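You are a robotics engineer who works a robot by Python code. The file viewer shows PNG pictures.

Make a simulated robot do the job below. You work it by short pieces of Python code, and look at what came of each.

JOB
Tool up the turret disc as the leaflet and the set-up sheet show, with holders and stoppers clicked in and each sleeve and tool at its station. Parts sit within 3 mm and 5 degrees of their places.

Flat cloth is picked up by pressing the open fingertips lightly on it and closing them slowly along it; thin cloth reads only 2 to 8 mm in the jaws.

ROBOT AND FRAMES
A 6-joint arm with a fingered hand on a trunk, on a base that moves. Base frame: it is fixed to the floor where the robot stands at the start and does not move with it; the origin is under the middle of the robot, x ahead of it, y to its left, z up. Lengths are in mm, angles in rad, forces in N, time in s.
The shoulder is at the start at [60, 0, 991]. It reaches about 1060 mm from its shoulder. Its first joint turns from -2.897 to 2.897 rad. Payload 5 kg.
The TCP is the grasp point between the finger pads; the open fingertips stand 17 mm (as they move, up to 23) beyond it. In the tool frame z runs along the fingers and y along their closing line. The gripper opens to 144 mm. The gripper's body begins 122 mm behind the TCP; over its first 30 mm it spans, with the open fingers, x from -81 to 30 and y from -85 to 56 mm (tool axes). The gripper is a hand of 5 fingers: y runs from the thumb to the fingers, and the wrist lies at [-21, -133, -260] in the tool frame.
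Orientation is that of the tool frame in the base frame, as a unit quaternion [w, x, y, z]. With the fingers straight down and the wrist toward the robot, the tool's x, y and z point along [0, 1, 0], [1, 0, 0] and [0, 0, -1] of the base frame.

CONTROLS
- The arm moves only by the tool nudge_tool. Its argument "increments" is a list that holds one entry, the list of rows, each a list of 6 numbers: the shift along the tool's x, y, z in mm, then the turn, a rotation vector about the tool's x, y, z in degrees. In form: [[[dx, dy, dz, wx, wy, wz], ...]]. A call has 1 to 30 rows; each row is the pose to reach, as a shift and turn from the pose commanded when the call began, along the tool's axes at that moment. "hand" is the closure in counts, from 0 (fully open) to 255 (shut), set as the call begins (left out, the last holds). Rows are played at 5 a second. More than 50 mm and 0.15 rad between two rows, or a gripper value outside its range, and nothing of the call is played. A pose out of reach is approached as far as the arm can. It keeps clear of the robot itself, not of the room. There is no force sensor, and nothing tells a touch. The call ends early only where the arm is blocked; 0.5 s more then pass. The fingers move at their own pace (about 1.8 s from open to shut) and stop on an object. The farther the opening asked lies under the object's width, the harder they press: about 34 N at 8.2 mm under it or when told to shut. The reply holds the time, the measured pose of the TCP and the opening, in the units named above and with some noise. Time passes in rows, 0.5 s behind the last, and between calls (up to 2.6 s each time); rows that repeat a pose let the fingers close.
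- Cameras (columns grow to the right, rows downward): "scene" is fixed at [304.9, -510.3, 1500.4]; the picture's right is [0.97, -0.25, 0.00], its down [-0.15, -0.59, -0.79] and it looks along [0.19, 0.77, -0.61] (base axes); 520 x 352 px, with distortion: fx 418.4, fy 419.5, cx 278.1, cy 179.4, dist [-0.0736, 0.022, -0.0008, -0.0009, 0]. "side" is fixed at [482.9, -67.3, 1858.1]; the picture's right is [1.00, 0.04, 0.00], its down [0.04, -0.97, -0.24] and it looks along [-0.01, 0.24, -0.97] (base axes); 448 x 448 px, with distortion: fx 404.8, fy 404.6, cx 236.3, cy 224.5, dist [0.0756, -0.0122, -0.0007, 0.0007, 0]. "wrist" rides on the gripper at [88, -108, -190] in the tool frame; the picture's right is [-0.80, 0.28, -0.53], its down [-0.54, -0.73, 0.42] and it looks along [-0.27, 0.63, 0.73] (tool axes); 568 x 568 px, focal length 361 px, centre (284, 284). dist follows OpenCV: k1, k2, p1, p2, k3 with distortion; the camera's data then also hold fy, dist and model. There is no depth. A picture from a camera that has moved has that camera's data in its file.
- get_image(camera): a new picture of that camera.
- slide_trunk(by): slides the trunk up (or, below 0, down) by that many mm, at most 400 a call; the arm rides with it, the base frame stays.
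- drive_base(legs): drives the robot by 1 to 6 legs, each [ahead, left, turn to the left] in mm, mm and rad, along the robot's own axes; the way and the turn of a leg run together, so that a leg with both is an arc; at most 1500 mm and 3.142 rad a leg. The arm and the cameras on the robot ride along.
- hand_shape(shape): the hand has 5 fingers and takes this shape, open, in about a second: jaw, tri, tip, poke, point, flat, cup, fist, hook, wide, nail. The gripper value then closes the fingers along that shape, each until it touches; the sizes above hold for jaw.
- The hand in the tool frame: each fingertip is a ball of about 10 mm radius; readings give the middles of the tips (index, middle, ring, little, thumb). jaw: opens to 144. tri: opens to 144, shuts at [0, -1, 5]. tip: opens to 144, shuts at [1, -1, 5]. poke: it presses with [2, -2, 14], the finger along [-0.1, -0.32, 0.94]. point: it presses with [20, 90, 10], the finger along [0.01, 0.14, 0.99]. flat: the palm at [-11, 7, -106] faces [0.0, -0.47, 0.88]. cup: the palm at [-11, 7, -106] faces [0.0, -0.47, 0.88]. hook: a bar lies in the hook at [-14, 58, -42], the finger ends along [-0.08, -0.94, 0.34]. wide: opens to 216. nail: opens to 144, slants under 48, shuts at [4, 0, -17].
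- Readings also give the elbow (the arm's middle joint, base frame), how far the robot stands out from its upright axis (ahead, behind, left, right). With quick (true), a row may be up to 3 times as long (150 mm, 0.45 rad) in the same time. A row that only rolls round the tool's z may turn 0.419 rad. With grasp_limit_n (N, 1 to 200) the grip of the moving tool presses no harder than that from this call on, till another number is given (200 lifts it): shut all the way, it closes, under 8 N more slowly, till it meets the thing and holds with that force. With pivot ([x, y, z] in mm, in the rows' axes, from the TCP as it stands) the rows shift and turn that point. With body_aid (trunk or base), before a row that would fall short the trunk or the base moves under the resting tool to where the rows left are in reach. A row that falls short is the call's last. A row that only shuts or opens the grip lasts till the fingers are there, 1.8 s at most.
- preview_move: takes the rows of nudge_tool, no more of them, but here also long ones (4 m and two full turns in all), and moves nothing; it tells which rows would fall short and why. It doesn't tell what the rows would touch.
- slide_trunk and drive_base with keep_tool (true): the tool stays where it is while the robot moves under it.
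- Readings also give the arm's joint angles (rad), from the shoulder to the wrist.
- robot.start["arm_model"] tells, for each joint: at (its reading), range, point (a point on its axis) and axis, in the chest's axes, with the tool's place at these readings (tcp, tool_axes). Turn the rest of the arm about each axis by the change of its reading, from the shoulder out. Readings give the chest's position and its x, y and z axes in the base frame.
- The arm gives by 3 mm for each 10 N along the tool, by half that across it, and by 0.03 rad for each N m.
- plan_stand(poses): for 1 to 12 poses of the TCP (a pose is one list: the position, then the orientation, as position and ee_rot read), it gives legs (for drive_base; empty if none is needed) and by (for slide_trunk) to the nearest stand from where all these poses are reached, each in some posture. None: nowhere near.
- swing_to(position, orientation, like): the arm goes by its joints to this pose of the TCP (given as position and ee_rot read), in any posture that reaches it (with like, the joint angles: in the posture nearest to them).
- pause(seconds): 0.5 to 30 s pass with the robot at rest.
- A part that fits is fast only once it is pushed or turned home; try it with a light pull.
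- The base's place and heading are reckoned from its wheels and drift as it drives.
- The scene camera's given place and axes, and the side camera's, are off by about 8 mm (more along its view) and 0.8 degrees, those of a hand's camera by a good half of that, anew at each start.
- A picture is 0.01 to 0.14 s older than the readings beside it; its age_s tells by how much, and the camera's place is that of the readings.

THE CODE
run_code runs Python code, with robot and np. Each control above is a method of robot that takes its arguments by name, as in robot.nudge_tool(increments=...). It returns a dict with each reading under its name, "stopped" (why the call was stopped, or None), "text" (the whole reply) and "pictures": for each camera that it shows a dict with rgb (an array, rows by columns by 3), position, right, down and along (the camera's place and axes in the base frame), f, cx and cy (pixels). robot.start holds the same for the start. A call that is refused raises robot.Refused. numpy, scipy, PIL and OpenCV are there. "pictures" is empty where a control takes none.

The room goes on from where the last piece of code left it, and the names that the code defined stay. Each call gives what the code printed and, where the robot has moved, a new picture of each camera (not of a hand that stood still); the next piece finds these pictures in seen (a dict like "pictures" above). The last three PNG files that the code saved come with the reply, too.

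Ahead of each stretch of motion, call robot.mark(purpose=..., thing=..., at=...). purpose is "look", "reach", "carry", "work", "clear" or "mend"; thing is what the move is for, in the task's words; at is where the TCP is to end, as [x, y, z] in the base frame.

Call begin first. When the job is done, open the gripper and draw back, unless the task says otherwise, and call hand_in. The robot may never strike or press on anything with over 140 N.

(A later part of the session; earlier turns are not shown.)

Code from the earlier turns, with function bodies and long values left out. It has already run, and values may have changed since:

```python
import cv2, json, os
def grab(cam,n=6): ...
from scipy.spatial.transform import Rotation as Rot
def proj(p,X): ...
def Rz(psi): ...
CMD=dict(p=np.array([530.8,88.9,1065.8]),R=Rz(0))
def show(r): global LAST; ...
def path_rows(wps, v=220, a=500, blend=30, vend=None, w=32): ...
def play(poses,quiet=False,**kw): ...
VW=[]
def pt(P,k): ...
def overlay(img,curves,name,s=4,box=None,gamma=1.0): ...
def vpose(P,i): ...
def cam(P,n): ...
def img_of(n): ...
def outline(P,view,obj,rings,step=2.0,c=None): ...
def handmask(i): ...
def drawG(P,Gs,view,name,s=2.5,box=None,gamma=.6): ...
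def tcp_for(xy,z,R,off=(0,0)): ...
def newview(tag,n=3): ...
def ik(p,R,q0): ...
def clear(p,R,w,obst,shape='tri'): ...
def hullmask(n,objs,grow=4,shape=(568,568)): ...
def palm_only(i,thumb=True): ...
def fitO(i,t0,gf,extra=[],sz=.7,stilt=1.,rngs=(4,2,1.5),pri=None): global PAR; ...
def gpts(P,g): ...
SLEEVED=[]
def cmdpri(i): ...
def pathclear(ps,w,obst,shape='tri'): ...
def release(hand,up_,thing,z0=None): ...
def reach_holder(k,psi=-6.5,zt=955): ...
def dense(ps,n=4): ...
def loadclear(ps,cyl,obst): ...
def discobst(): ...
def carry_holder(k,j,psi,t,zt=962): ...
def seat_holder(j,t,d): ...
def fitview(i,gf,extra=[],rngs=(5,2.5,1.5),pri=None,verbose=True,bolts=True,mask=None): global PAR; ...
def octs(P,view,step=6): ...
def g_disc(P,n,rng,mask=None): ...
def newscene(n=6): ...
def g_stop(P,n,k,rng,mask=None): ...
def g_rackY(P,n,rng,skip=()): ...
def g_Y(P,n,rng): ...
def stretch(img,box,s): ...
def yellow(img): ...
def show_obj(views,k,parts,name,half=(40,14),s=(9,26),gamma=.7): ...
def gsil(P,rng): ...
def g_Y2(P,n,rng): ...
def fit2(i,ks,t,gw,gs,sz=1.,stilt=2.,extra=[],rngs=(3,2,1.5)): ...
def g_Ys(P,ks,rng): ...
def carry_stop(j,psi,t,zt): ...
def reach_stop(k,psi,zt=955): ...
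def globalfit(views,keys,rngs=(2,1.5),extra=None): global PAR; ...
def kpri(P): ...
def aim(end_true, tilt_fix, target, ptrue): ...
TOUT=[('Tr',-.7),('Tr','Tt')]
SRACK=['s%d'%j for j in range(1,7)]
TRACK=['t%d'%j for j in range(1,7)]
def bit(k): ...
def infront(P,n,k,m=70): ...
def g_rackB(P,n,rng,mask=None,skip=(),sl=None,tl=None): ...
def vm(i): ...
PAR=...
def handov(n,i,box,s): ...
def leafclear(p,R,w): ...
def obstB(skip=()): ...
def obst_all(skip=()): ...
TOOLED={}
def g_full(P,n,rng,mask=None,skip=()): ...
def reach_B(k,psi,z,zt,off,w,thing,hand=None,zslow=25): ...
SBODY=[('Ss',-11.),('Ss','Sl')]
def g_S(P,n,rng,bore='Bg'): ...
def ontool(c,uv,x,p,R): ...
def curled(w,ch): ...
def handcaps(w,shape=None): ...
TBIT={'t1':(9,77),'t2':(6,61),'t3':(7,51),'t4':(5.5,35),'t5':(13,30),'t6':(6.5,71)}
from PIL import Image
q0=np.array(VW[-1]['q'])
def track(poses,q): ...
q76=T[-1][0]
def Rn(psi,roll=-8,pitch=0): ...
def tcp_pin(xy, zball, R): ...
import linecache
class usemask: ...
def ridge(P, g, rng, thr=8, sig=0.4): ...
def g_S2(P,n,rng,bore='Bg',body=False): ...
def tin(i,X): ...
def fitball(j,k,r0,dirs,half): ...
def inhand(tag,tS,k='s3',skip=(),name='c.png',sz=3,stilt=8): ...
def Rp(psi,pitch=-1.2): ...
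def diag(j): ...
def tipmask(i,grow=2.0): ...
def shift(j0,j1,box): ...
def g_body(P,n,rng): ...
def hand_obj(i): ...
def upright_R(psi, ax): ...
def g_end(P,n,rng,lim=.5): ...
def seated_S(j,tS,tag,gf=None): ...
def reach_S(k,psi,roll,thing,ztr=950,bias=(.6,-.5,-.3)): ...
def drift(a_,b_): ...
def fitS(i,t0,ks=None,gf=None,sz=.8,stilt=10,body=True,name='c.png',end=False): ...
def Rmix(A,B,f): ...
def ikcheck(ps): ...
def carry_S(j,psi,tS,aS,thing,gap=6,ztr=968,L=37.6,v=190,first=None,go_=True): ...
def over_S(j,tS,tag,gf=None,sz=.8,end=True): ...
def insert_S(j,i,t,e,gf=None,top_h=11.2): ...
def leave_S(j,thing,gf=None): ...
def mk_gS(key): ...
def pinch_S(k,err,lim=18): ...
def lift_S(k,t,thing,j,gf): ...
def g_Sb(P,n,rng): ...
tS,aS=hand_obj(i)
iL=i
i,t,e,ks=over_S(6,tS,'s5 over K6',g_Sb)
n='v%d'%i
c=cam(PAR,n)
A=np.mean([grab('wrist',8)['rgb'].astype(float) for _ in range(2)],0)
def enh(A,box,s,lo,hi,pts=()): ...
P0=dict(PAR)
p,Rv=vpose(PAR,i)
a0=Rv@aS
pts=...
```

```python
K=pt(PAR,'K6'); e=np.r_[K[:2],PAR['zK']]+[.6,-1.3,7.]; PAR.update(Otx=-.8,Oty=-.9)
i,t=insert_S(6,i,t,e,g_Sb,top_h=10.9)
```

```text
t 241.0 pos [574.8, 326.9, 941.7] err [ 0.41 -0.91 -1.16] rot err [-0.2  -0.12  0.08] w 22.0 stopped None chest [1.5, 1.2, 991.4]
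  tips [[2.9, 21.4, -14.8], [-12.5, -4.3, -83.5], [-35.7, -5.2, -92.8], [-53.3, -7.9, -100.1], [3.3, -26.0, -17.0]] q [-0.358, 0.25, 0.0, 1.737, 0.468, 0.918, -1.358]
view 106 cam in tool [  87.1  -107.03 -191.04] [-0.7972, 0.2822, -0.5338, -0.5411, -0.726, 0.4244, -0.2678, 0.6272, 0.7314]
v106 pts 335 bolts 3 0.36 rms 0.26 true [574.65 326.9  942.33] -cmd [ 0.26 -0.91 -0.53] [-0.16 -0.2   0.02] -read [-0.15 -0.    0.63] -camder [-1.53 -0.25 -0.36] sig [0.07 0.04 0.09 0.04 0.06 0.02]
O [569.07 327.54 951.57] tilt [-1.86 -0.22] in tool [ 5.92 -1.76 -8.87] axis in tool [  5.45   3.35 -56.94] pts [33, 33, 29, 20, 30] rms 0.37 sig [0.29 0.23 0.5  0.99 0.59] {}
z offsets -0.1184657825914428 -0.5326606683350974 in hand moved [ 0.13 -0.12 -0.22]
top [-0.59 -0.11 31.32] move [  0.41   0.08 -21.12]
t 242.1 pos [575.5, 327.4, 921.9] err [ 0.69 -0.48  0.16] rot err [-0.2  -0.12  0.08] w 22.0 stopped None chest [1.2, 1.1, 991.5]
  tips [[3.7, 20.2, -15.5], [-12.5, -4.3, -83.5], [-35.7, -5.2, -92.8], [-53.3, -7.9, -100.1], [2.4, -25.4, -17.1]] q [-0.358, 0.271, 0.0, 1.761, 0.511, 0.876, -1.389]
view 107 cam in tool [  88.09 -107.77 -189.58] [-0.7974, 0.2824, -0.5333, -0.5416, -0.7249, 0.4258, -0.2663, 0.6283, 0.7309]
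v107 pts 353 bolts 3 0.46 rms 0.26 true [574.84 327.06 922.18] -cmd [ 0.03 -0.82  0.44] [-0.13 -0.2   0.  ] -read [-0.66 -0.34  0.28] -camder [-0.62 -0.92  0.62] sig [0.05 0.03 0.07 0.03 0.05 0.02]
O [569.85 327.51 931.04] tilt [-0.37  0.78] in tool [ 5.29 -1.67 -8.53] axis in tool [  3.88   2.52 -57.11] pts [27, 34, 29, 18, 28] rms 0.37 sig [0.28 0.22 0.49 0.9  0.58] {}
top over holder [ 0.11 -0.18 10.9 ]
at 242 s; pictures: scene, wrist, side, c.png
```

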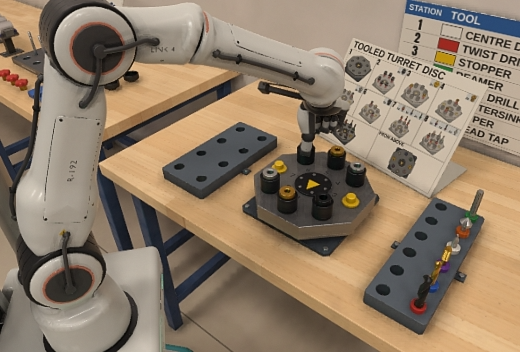

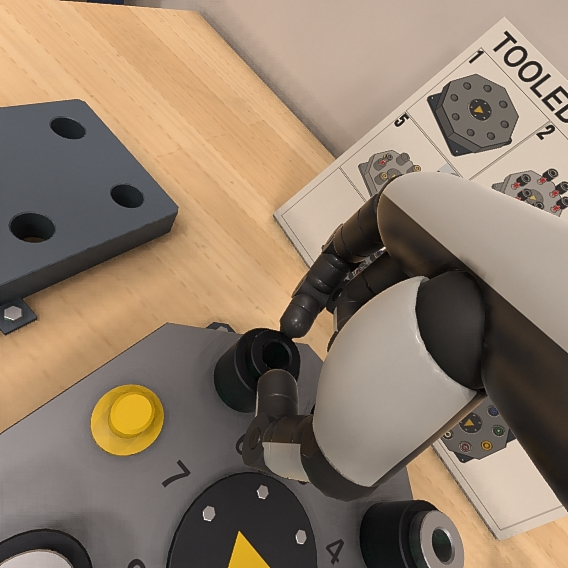

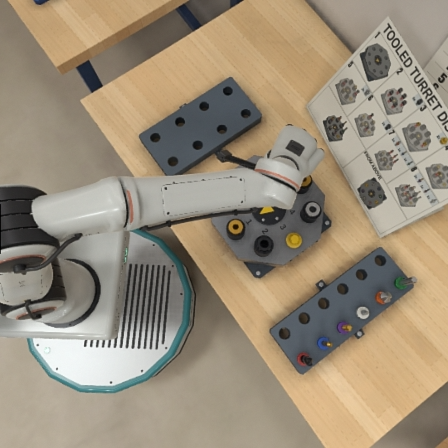

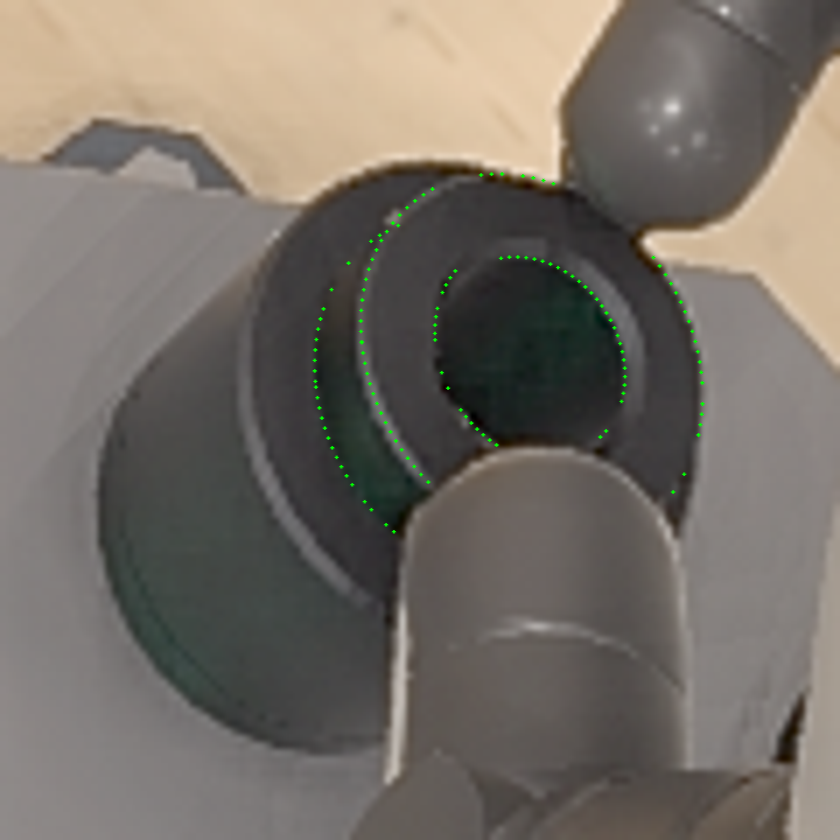

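```python
SLEEVED.append(6)
def prof_img(n,k,H,size=620,rings=None):
    c=cam(PAR,n); X=pt(PAR,k); pts=proj(c,[X+[0,0,-14],X+[0,0,H+3]]); d=(X-c['position'])@c['along']; rpx=16*c['f']/d
    lo=pts.min(0)-rpx; hi=pts.max(0)+rpx; ce=(lo+hi)/2; h=int(max(hi-lo)/2)+2; box=(int(ce[0]-h),int(ce[1]-h),int(ce[0]+h),int(ce[1]+h))
    I=img_of(n); P_=np.pad(I,((200,200),(200,200),(0,0))); s=size/(2*h)
    B=cv2.resize(P_[box[1]+200:box[3]+200,box[0]+200:box[2]+200],(size,size),interpolation=cv2.INTER_CUBIC); B=(255*(B/255.)**.65).astype(np.uint8).copy()
    for z in range(0,int(H)+6,5):
        u=(proj(c,X+[0,0,z])[0]-box[:2])*s; cv2.circle(B,(int(u[0]),int(u[1])),3 if z%10==0 else 1,(255,0,0),-1)
    for r_,z in rings or []:
        a=np.linspace(0,2*np.pi,40); U=(proj(c,X+np.c_[r_*np.cos(a),r_*np.sin(a),z+0*a])-box[:2])*s
        for u in U: cv2.circle(B,(int(u[0]),int(u[1])),1,(0,255,0),-1)
    return B
best={}
for k in TRACK:
    L=[]
    for j,v in enumerate(VW):
        n='v%d'%j
        if n+'_0' not in PAR: continue
        c=cam(PAR,n); X=pt(PAR,k); A=np.array([X+[0,0,z] for z in np.linspace(-12,TBIT[k][1],6)])
        if ((A-c['position'])@c['along']).min()<40: continue
        U=proj(c,A)
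        if U.min()<8 or U.max()>560 or handmask(j)[U[:,1].astype(int),U[:,0].astype(int)].any() or palm_only(j)[U[:,1].astype(int),U[:,0].astype(int)].any(): continue
        L.append((round(float(np.linalg.norm(U[0]-U[-1]))),j))
    best[k]=sorted(L)[::-1]; print(k,best[k][:8])
Image.fromarray(np.vstack([np.hstack([prof_img('v%d'%best[k][0][1],k,TBIT[k][1]) for k in ks_]) for ks_ in (('t5','t2','t6'),('t3','t1','t4'))])).save('c.png')
```

```text
t1 [(118, 42), (107, 47), (106, 97), (96, 45), (71, 1)]
t2 [(112, 48), (110, 55), (108, 52), (108, 51), (104, 60), (98, 56), (92, 63), (88, 53)]
t3 [(87, 88), (86, 89), (64, 90), (42, 28), (42, 27), (41, 30), (41, 29), (40, 36)]
t4 [(60, 103), (60, 102), (45, 104), (33, 34), (32, 33), (31, 32), (31, 28), (31, 27)]
t5 [(58, 70), (57, 71), (49, 57), (45, 100), (44, 75), (44, 74), (44, 73), (44, 72)]
t6 [(96, 44), (96, 43), (90, 42), (83, 47), (77, 45), (71, 46), (69, 41), (69, 40)]
at 242 s; pictures: c.png
```

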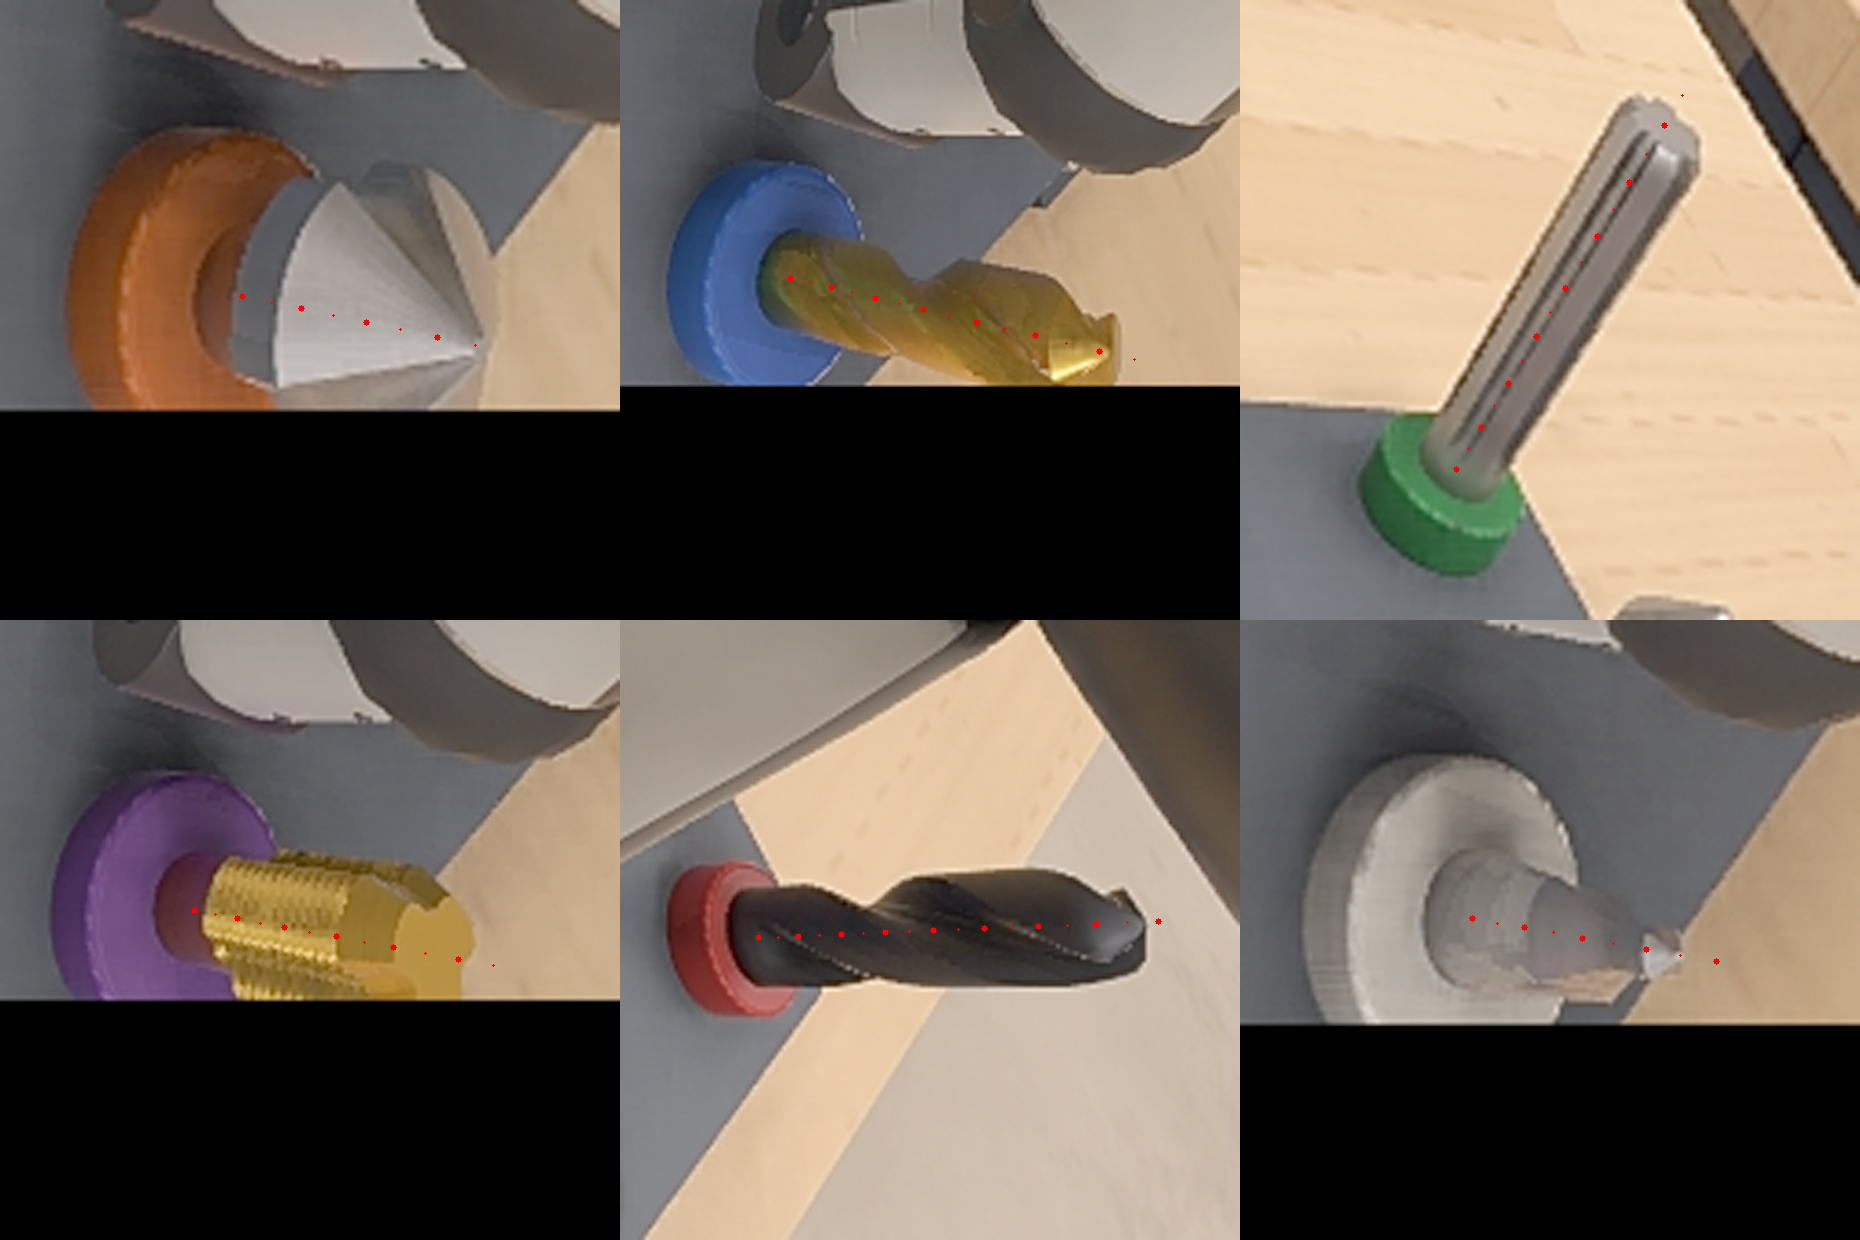

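View /workdir/runs/start0/c.png

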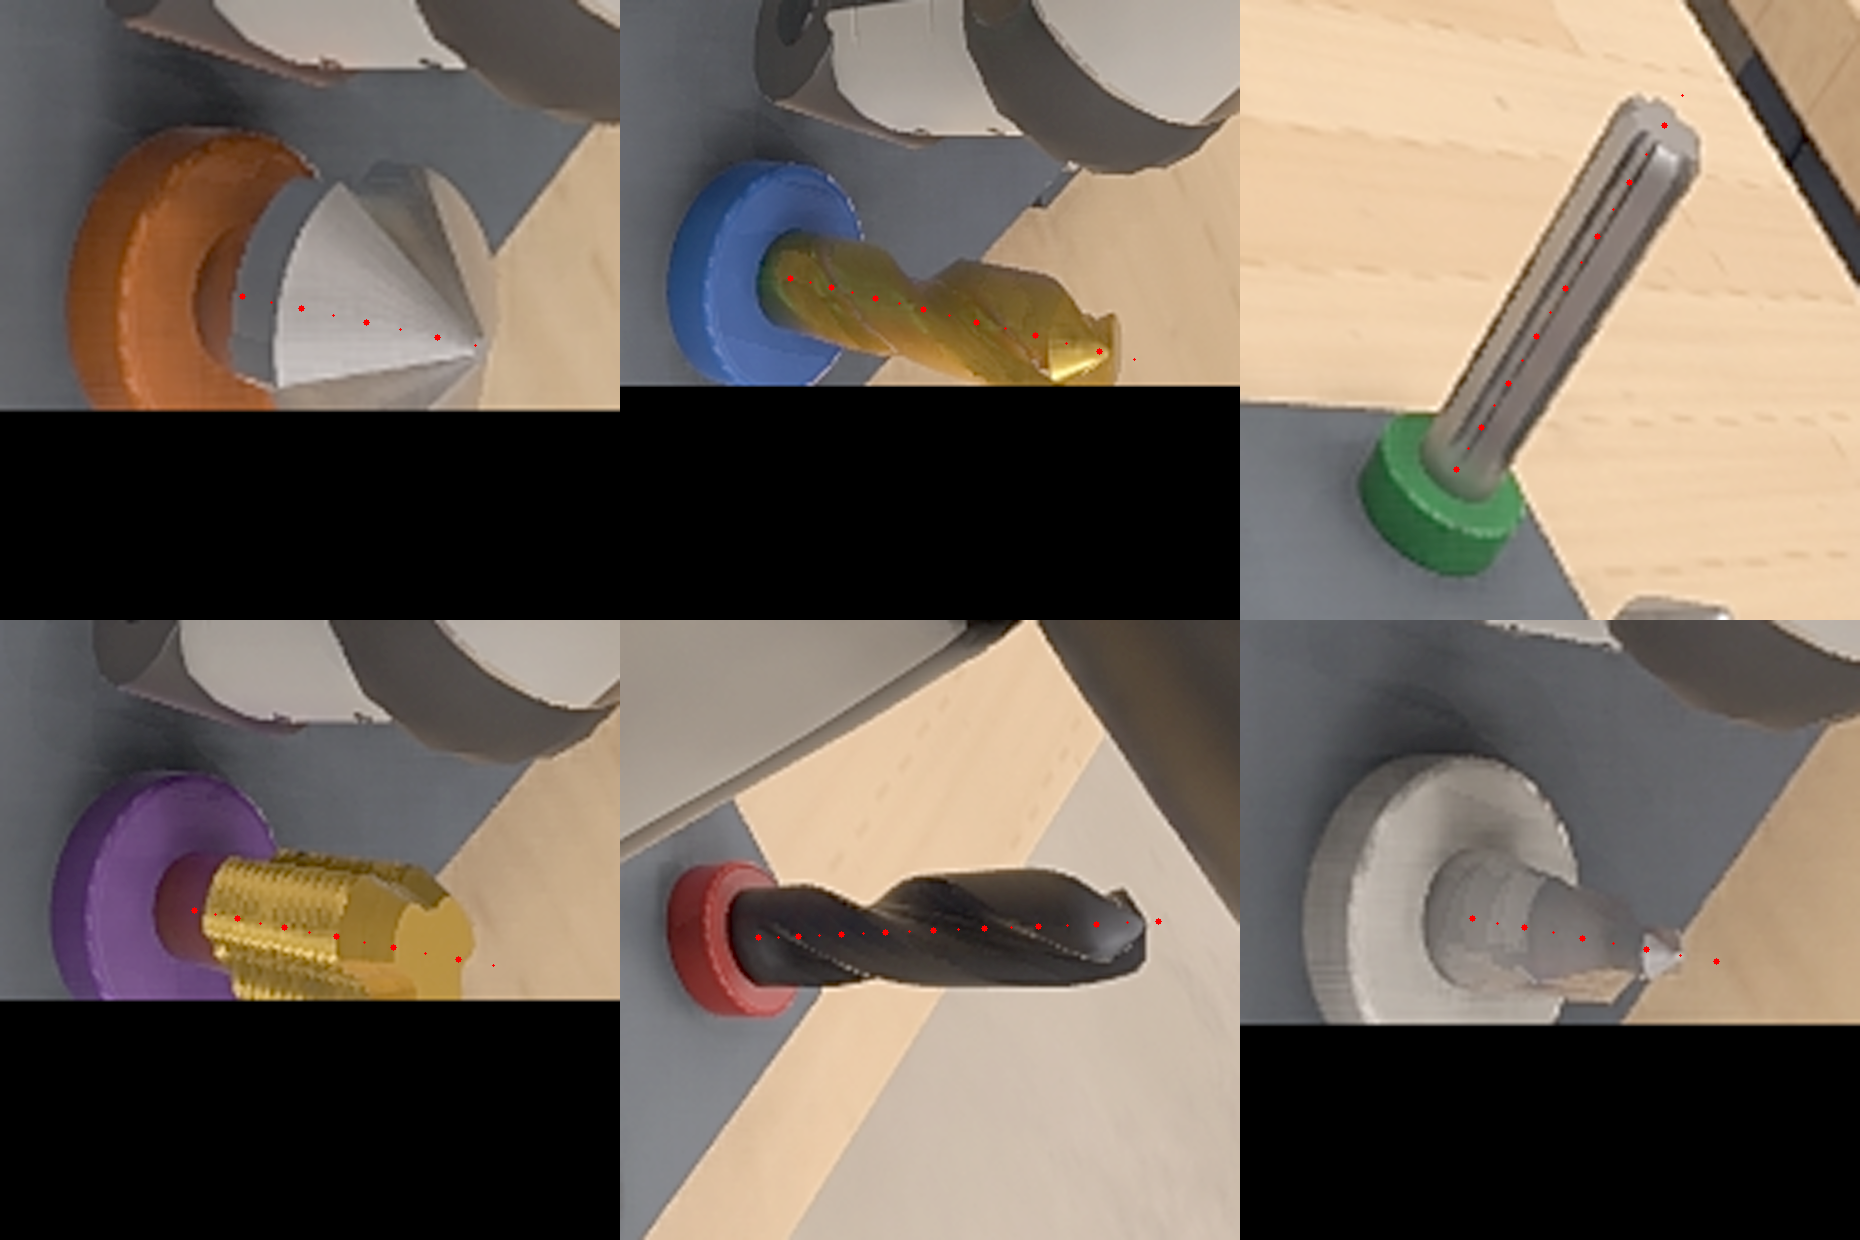

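```python
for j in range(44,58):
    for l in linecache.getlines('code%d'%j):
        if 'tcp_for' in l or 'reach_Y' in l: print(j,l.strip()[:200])
print(TOUT,[(k,PAR[k]) for k in ('Tr','Tt') if k in PAR],bit('t1'))
TBIT.update(t1=(9.7,77),t2=(6.3,62),t3=(8.2,47),t4=(6.2,35),t5=(12.8,35),t6=(7.2,71))
PLAN=[('t5',6,9),('t2',5,19),('t6',4,19),('t3',8,19),('t1',2,21),('t4',1,14)]
SHAPE='tri'; keep=list(TRACK)
for k,j,hg in PLAN:
    a=[];b=[]
    for psi in range(-60,101,8):
        R=Rz(psi); tg=tcp_for(pt(PAR,k),865.4+hg+5,R,(0,3.5)); cl=clear(tg,R,36,obst_all((k,k+'b'))); q,c,s=ik(tg,R,q76 if psi>30 else q0)
        if cl[0]>6 and c<.1: a.append((psi,int(cl[0]),int(s)))
        tg=tcp_for(pt(PAR,'K%d'%j),943.4+hg+5,R,(0,3.5)); cl=clear(tg,R,30,obst_all(('sl%d'%j,'st%d'%j))); q,c,s=ik(tg,R,q76 if psi>30 else q0)
        if cl[0]>2 and c<.1: b.append((psi,int(min(cl[0],leafclear(tg,R,30))),int(s)))
    print(k,'pick',a); print('   place',j,b); TRACK.remove(k); TOOLED[j]=k
TRACK[:]=keep; TOOLED.clear(); SHAPE='nail'
```

```text
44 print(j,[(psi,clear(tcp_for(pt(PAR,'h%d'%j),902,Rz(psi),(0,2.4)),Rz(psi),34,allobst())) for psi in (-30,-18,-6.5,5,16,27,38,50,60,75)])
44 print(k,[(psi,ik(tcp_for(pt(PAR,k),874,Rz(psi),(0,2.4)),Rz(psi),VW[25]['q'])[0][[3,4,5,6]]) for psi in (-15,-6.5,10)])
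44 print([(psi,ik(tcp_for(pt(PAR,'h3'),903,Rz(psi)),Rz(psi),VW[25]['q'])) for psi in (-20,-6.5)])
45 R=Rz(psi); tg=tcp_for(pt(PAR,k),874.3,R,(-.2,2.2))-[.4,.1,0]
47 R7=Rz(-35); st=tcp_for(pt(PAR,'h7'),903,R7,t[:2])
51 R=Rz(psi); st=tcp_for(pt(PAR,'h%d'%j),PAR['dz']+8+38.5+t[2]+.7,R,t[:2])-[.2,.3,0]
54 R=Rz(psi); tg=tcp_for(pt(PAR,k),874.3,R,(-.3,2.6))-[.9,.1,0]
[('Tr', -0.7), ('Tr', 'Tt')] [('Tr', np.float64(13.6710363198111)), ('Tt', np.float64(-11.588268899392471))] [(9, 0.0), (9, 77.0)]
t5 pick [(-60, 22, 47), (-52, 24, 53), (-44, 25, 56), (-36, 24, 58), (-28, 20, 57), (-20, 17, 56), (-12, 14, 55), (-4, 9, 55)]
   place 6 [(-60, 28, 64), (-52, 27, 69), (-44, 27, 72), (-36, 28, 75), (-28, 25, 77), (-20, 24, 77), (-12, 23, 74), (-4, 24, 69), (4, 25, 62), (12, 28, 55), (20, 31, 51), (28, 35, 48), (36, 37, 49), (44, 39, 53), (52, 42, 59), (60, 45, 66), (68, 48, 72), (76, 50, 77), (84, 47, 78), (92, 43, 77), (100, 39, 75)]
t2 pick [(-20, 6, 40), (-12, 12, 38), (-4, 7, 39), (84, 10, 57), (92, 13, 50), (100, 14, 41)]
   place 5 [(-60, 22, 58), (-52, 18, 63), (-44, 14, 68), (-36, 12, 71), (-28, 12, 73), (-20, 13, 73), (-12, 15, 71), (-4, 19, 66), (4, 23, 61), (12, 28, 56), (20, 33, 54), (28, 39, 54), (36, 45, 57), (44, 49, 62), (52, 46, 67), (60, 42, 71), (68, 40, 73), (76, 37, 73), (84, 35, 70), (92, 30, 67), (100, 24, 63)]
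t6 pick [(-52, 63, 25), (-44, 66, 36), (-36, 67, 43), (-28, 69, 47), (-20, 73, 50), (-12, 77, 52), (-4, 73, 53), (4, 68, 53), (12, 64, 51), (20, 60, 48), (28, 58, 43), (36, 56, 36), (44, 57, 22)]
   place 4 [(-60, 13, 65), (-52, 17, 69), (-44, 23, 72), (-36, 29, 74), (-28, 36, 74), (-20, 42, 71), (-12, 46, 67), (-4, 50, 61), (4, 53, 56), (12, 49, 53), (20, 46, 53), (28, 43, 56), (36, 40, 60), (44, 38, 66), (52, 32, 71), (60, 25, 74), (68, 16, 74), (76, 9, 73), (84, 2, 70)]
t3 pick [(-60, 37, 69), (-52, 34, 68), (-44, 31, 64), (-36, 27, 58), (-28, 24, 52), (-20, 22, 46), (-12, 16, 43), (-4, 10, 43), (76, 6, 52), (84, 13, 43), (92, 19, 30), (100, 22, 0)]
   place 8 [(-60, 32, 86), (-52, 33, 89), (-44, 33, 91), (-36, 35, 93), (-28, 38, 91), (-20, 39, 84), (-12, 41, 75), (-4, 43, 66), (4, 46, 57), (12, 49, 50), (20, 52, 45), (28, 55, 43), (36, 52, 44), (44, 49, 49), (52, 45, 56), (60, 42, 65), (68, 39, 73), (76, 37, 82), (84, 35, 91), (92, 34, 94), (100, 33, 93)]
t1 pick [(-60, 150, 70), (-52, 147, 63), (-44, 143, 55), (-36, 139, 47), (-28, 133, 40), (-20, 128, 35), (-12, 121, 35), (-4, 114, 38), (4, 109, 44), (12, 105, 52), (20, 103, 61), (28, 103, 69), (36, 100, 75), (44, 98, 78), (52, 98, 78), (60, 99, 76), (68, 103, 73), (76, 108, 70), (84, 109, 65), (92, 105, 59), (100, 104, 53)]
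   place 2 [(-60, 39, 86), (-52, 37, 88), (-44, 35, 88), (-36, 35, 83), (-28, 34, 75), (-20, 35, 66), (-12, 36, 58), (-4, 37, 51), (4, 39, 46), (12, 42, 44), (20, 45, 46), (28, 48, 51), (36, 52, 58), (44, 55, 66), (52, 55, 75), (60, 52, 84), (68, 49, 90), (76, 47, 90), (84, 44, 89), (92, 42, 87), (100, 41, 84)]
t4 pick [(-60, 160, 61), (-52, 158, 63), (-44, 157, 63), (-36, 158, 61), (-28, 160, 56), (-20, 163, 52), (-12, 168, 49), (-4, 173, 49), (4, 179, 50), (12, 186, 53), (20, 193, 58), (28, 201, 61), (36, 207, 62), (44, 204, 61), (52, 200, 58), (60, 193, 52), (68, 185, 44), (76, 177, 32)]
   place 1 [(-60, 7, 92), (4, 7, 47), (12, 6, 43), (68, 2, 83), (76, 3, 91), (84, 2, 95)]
at 242 s; pictures: none, as the robot has not moved
```

```python
r=release(179,48,'black sleeve'); K=pt(PAR,'K6')
i=newview('after K6',3); fitview(i,lambda P,n,rng:g_full(P,n,rng,hullmask(n,[('K%d'%q,[(18.,12.),(18.,0.)]) for q in SLEEVED],2)),pri=cmdpri(i))
Gs,t=fitO(i,tin(i,np.r_[K[:2],931.]),g_Sb,[],sz=1.5,stilt=2,rngs=(3,2,1.5),pri=lambda P:(pt(P,'O')-K)[:2]/.35); print('top over holder',PAR['Oz']-PAR['zK']); assert abs(PAR['Oz']-931)<1.7
def Rt(psi,pitch=-2.5): return Rz(psi)@Rot.from_euler('x',pitch,degrees=True).as_matrix()
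def reach_T(k,psi,hg,cy,thing,w=38,ztr=972,bias=(.5,-.3,-.5),hand=None,pitch=-2.5,pre=None):
    R=Rt(psi,pitch); G=np.array([0,cy,4.8]); tg=np.r_[pt(PAR,k)[:2],PAR['zt']+hg]-R@G-np.array(bias); a=CMD['p']
    zt=max(ztr,PAR['zt']+TBIT[k][1]+30)
    wps=[(np.r_[tg[:2],zt],R),(tg+[0,0,25],R,150),(tg,R,70)]
    if pre: wps=pre+wps
    elif a[2]<zt-12: wps=[(np.r_[a[:2],zt],CMD['R'],160)]+wps
    ps=path_rows(wps,blend=22,w=38); ob=obst_all(); ob.update(discobst())
    cl=pathclear(dense(ps),w,{q:x for q,x in ob.items() if q not in (k,k+'b')}); own=pathclear(dense(ps),w,{q:ob[q] for q in (k,k+'b')})
    lf=min(leafclear(p,R_,w) for p,R_ in ps); ic=ikcheck(ps); print('rows',len(ps),'clear',cl,'own',own,'leaf',lf,ic); assert cl[0]>5 and own[0]>2.5 and lf>8 and ic[0][0]>15
    robot.mark(purpose='reach',thing=thing,at=[float(x) for x in tg]); r=play(ps,**({'hand':hand} if hand else {}))
    i=newview('at '+k,3); Gs=fitview(i,g_full,pri=cmdpri(i)); p,Rv=vpose(PAR,i)
    err=np.r_[pt(PAR,k)[:2],PAR['zt']+hg]-(p+Rv@G); print('to go',err,k,'in tool',tin(i,pt(PAR,k)))
    drawG(PAR,Gs,'v%d'%i,'c.png',6,(190,270,350,440)); return i,err
robot.mark(purpose='reach',thing='countersink',at=[float(x) for x in pt(PAR,'t5')+[0,0,14]])
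r=robot.hand_shape(shape='tri'); show(r); SHAPE='tri'
i,err=reach_T('t5',-28,9,3.2,'countersink',hand=187,pitch=-2.)
```

```text
t 244.3 pos [576.6, 326.8, 968.7] err [ 1.79 -1.08 -1.04] rot err [ 0.02 -0.17 -0.04] w 42.9 stopped None chest [1.4, 1.1, 991.4]
  tips [[1.7, 31.9, -15.9], [-12.3, -5.0, -67.6], [-35.2, -9.8, -79.4], [-52.1, -10.7, -88.5], [2.1, -33.3, -17.1]] q [-0.36, 0.229, 0.0, 1.696, 0.414, 0.972, -1.318]
view 108 cam in tool [  89.89 -106.11 -189.84] [-0.7968, 0.2838, -0.5335, -0.5412, -0.7277, 0.4214, -0.2686, 0.6245, 0.7334]
v108 pts 331 bolts 3 0.35 rms 0.21 true [575.18 327.26 969.36] -cmd [ 0.37 -0.62 -0.38] [-0.14 -0.31 -0.05] -read [-1.42  0.46  0.66] -camder [-0.54 -1.28  0.96] sig [0.1  0.05 0.1  0.04 0.06 0.02]
O [569.78 327.44 930.87] tilt [0.71 0.65] in tool [ 1.95 -3.63 38.65] axis in tool [  3.4    1.55 -57.18] pts [24, 32, 23, 24, 29] rms 0.36 sig [0.27 0.22 0.61 1.09 0.81] {}
top over holder 10.736357770793802
t 245.2 pos [576.6, 327.1, 968.3] err [ 1.79 -0.78 -1.44] rot err [-0.09 -0.15 -0.04] w 132.6 stopped None chest [1.5, 1.2, 991.4]
  tips [[11.9, 81.3, 4.7], [-12.7, 73.6, 6.1], [-35.2, -9.8, -79.4], [-52.1, -10.7, -88.5], [0.2, -82.1, 2.6]] q [-0.36, 0.23, 0.0, 1.695, 0.414, 0.972, -1.319]
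rows 20 clear (20.9, 't6') own (5.5, 't5b') leaf 128.5 ((56.0, [-0.19, 0.28, 0.0, 1.62, -0.05, 0.68, -0.31]), 0.16)
t 249.6 pos [833.3, 22.6, 879.0] err [-0.87  0.18 -0.55] rot err [0.04 0.15 0.01] w 40.3 stopped None chest [2.2, 0.5, 992.6]
  tips [[12.0, 29.5, 4.9], [-12.5, 28.8, 5.3], [-35.2, -9.8, -79.4], [-52.1, -10.7, -88.5], [0.3, -30.5, 3.9]] q [-0.106, 0.648, 0.0, 1.304, -0.794, 0.801, 0.75]
view 109 cam in tool [  87.81 -107.21 -188.42] [-0.7971, 0.283, -0.5334, -0.5419, -0.725, 0.425, -0.2665, 0.6279, 0.7313]
v109 pts 162 bolts 0 0.00 rms 0.44 true [833.51  22.47 880.64] -cmd [-0.66  0.05  1.09] [0.02 0.1  0.04] -read [ 0.21 -0.13  1.64] -camder [-0.63  0.36  3.19] sig [0.12 0.09 0.16 0.1  0.09 0.05]
to go [ 1.17 -0.35 -1.58] t5 in tool [ 0.24  4.05 15.42]
at 250 s; pictures: scene, wrist, side, c.png
```

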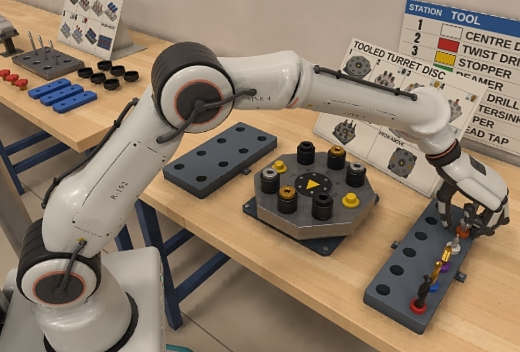

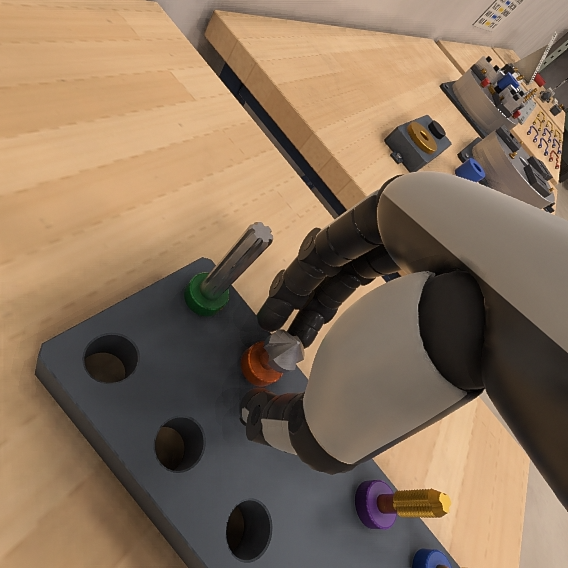

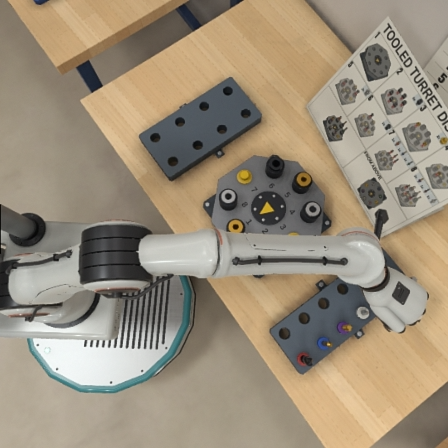

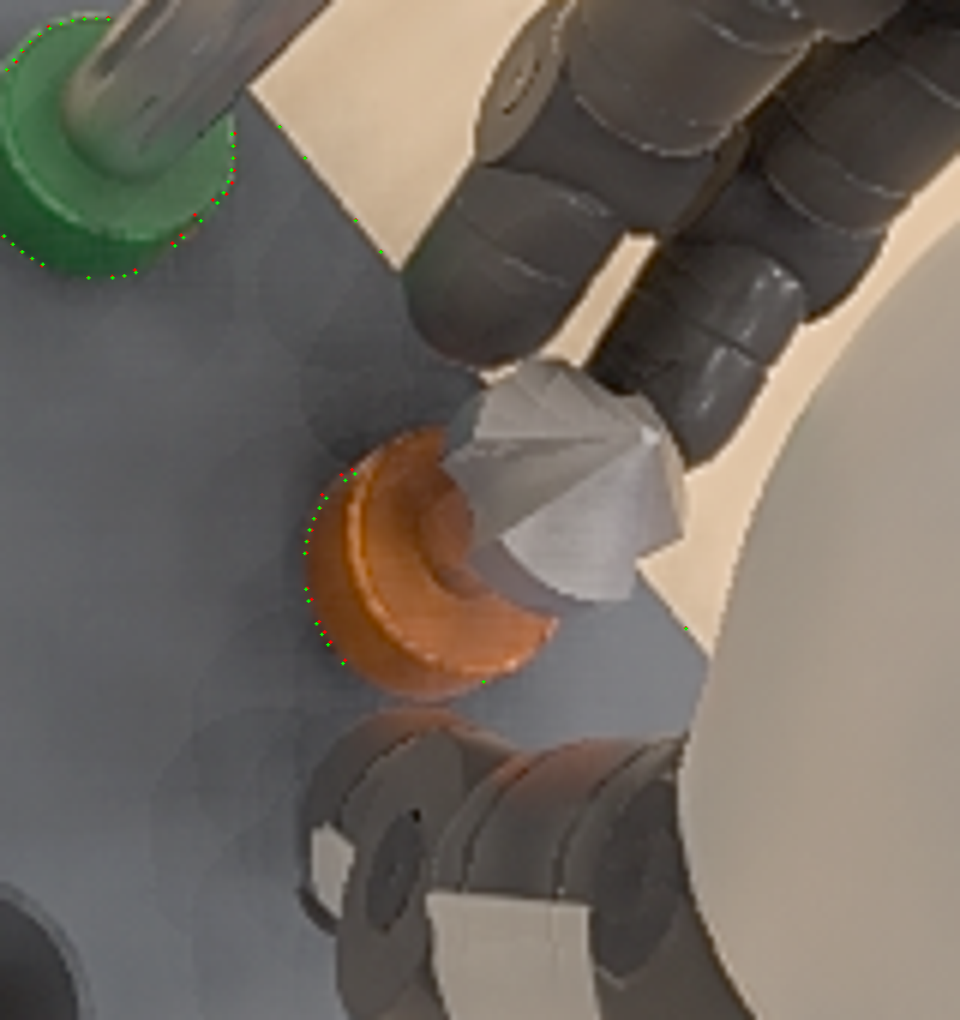

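```python
R=CMD['R']; p0=CMD['p']+[.7,-.25,-1.0]
r=play([(p0,R)]*5,hand=255,grasp_limit_n=12)
i=newview('t5 gripped',3); Gs=fitview(i,g_full,pri=cmdpri(i)); diag(i); print(tin(i,pt(PAR,'t5')))
Image.fromarray(np.hstack([overlay(img_of('v%d'%j),[],None,7,(220,290,335,420),.55) for j in (i-1,i)])).save('c.png')
```

```text
t 251.1 pos [836.0, 20.3, 878.2] err [ 1.13 -1.87 -0.35] rot err [0.04 0.15 0.01] w 13.7 stopped None chest [2.2, 0.5, 992.6]
  tips [[13.0, 14.2, 6.3], [-11.7, 17.7, 5.0], [-35.2, -9.8, -79.4], [-52.1, -10.7, -88.5], [-0.5, -19.5, 3.8]] q [-0.106, 0.653, 0.0, 1.297, -0.794, 0.801, 0.749]
view 110 cam in tool [  88.4  -108.84 -189.67] [-0.797, 0.2825, -0.5338, -0.5415, -0.7255, 0.4247, -0.2673, 0.6275, 0.7313]
v110 pts 152 bolts 0 0.00 rms 0.40 true [835.27  21.72 880.32] -cmd [ 0.39 -0.45  1.76] [0.04 0.02 0.03] -read [-0.73  1.42  2.12] -camder [-0.2   0.72  2.44] sig [0.12 0.09 0.17 0.1  0.1  0.06]
rot err in tool [ 0.04  0.03 -0.03] (read) [ 0.15 -0.04 -0.01] tips z [874.51 875.92 875.85]
[ 0.07  2.14 15.03]
at 251 s; pictures: scene, wrist, side, c.png
```

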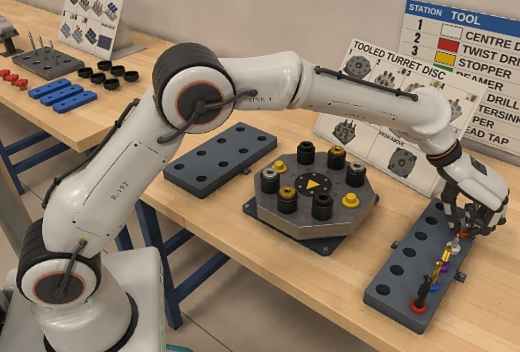

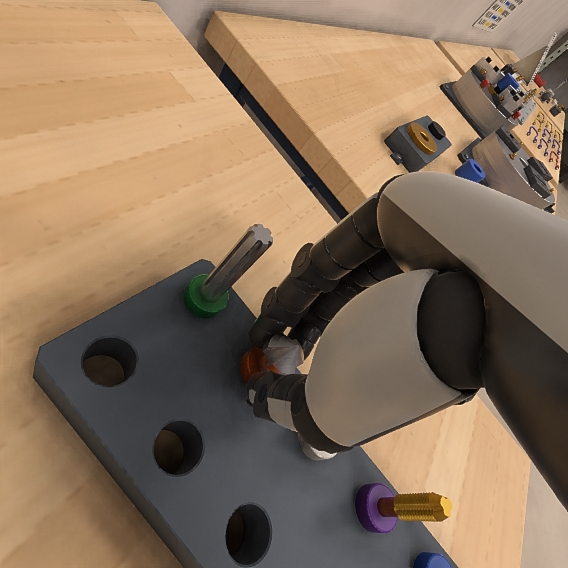

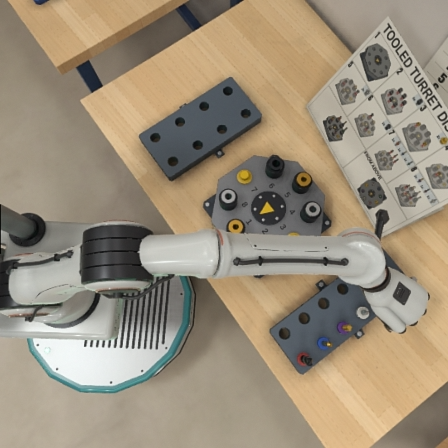

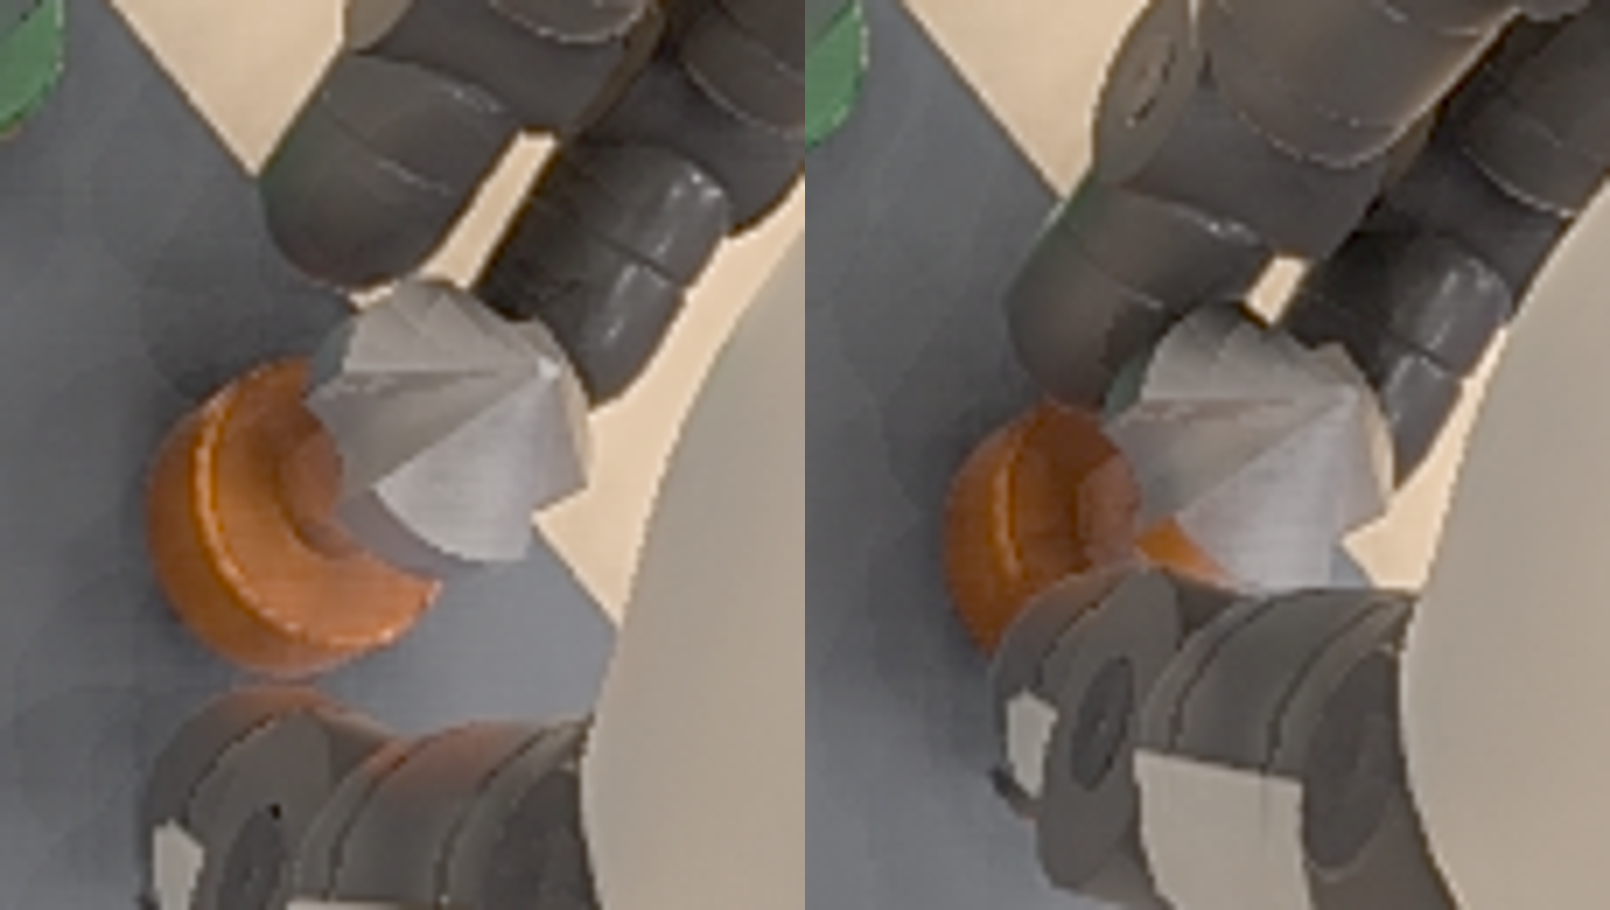

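```python
p0=CMD['p'].copy()
robot.mark(purpose='carry',thing='countersink',at=[float(x) for x in np.r_[pt(PAR,'K6')[:2],958.]])
r=play([(p0,R)]*3+[(p0+[0,0,d],R) for d in (3,8,14,18)])
i0=i; i=newview('t5 half',3)
print('head',shift(i0,i,(268,340,300,368)),'collar',shift(i0,i,(243,355,258,378)))
Image.fromarray(np.hstack([overlay(img_of('v%d'%j),[],None,7,(215,290,330,420),.55) for j in (i0,i)])).save('c.png')
```

```text
t 252.9 pos [835.2, 19.7, 897.2] err [ 0.33 -2.47  0.65] rot err [-0.16  0.04  0.16] w 13.0 stopped None chest [2.4, 0.3, 992.6]
  tips [[12.4, 12.7, 5.3], [-11.8, 15.4, 6.8], [-34.8, -6.4, -93.3], [-52.6, -7.3, -100.0], [-0.6, -17.7, 3.4]] q [-0.106, 0.637, 0.0, 1.278, -0.787, 0.834, 0.714]
view 111 cam in tool [  89.1  -107.16 -188.69] [-0.797, 0.2829, -0.5336, -0.5415, -0.726, 0.424, -0.2674, 0.6268, 0.7318]
head [ 0.7  -0.48] collar [-0.35  0.26]
at 253 s; pictures: scene, wrist, side, c.png
```

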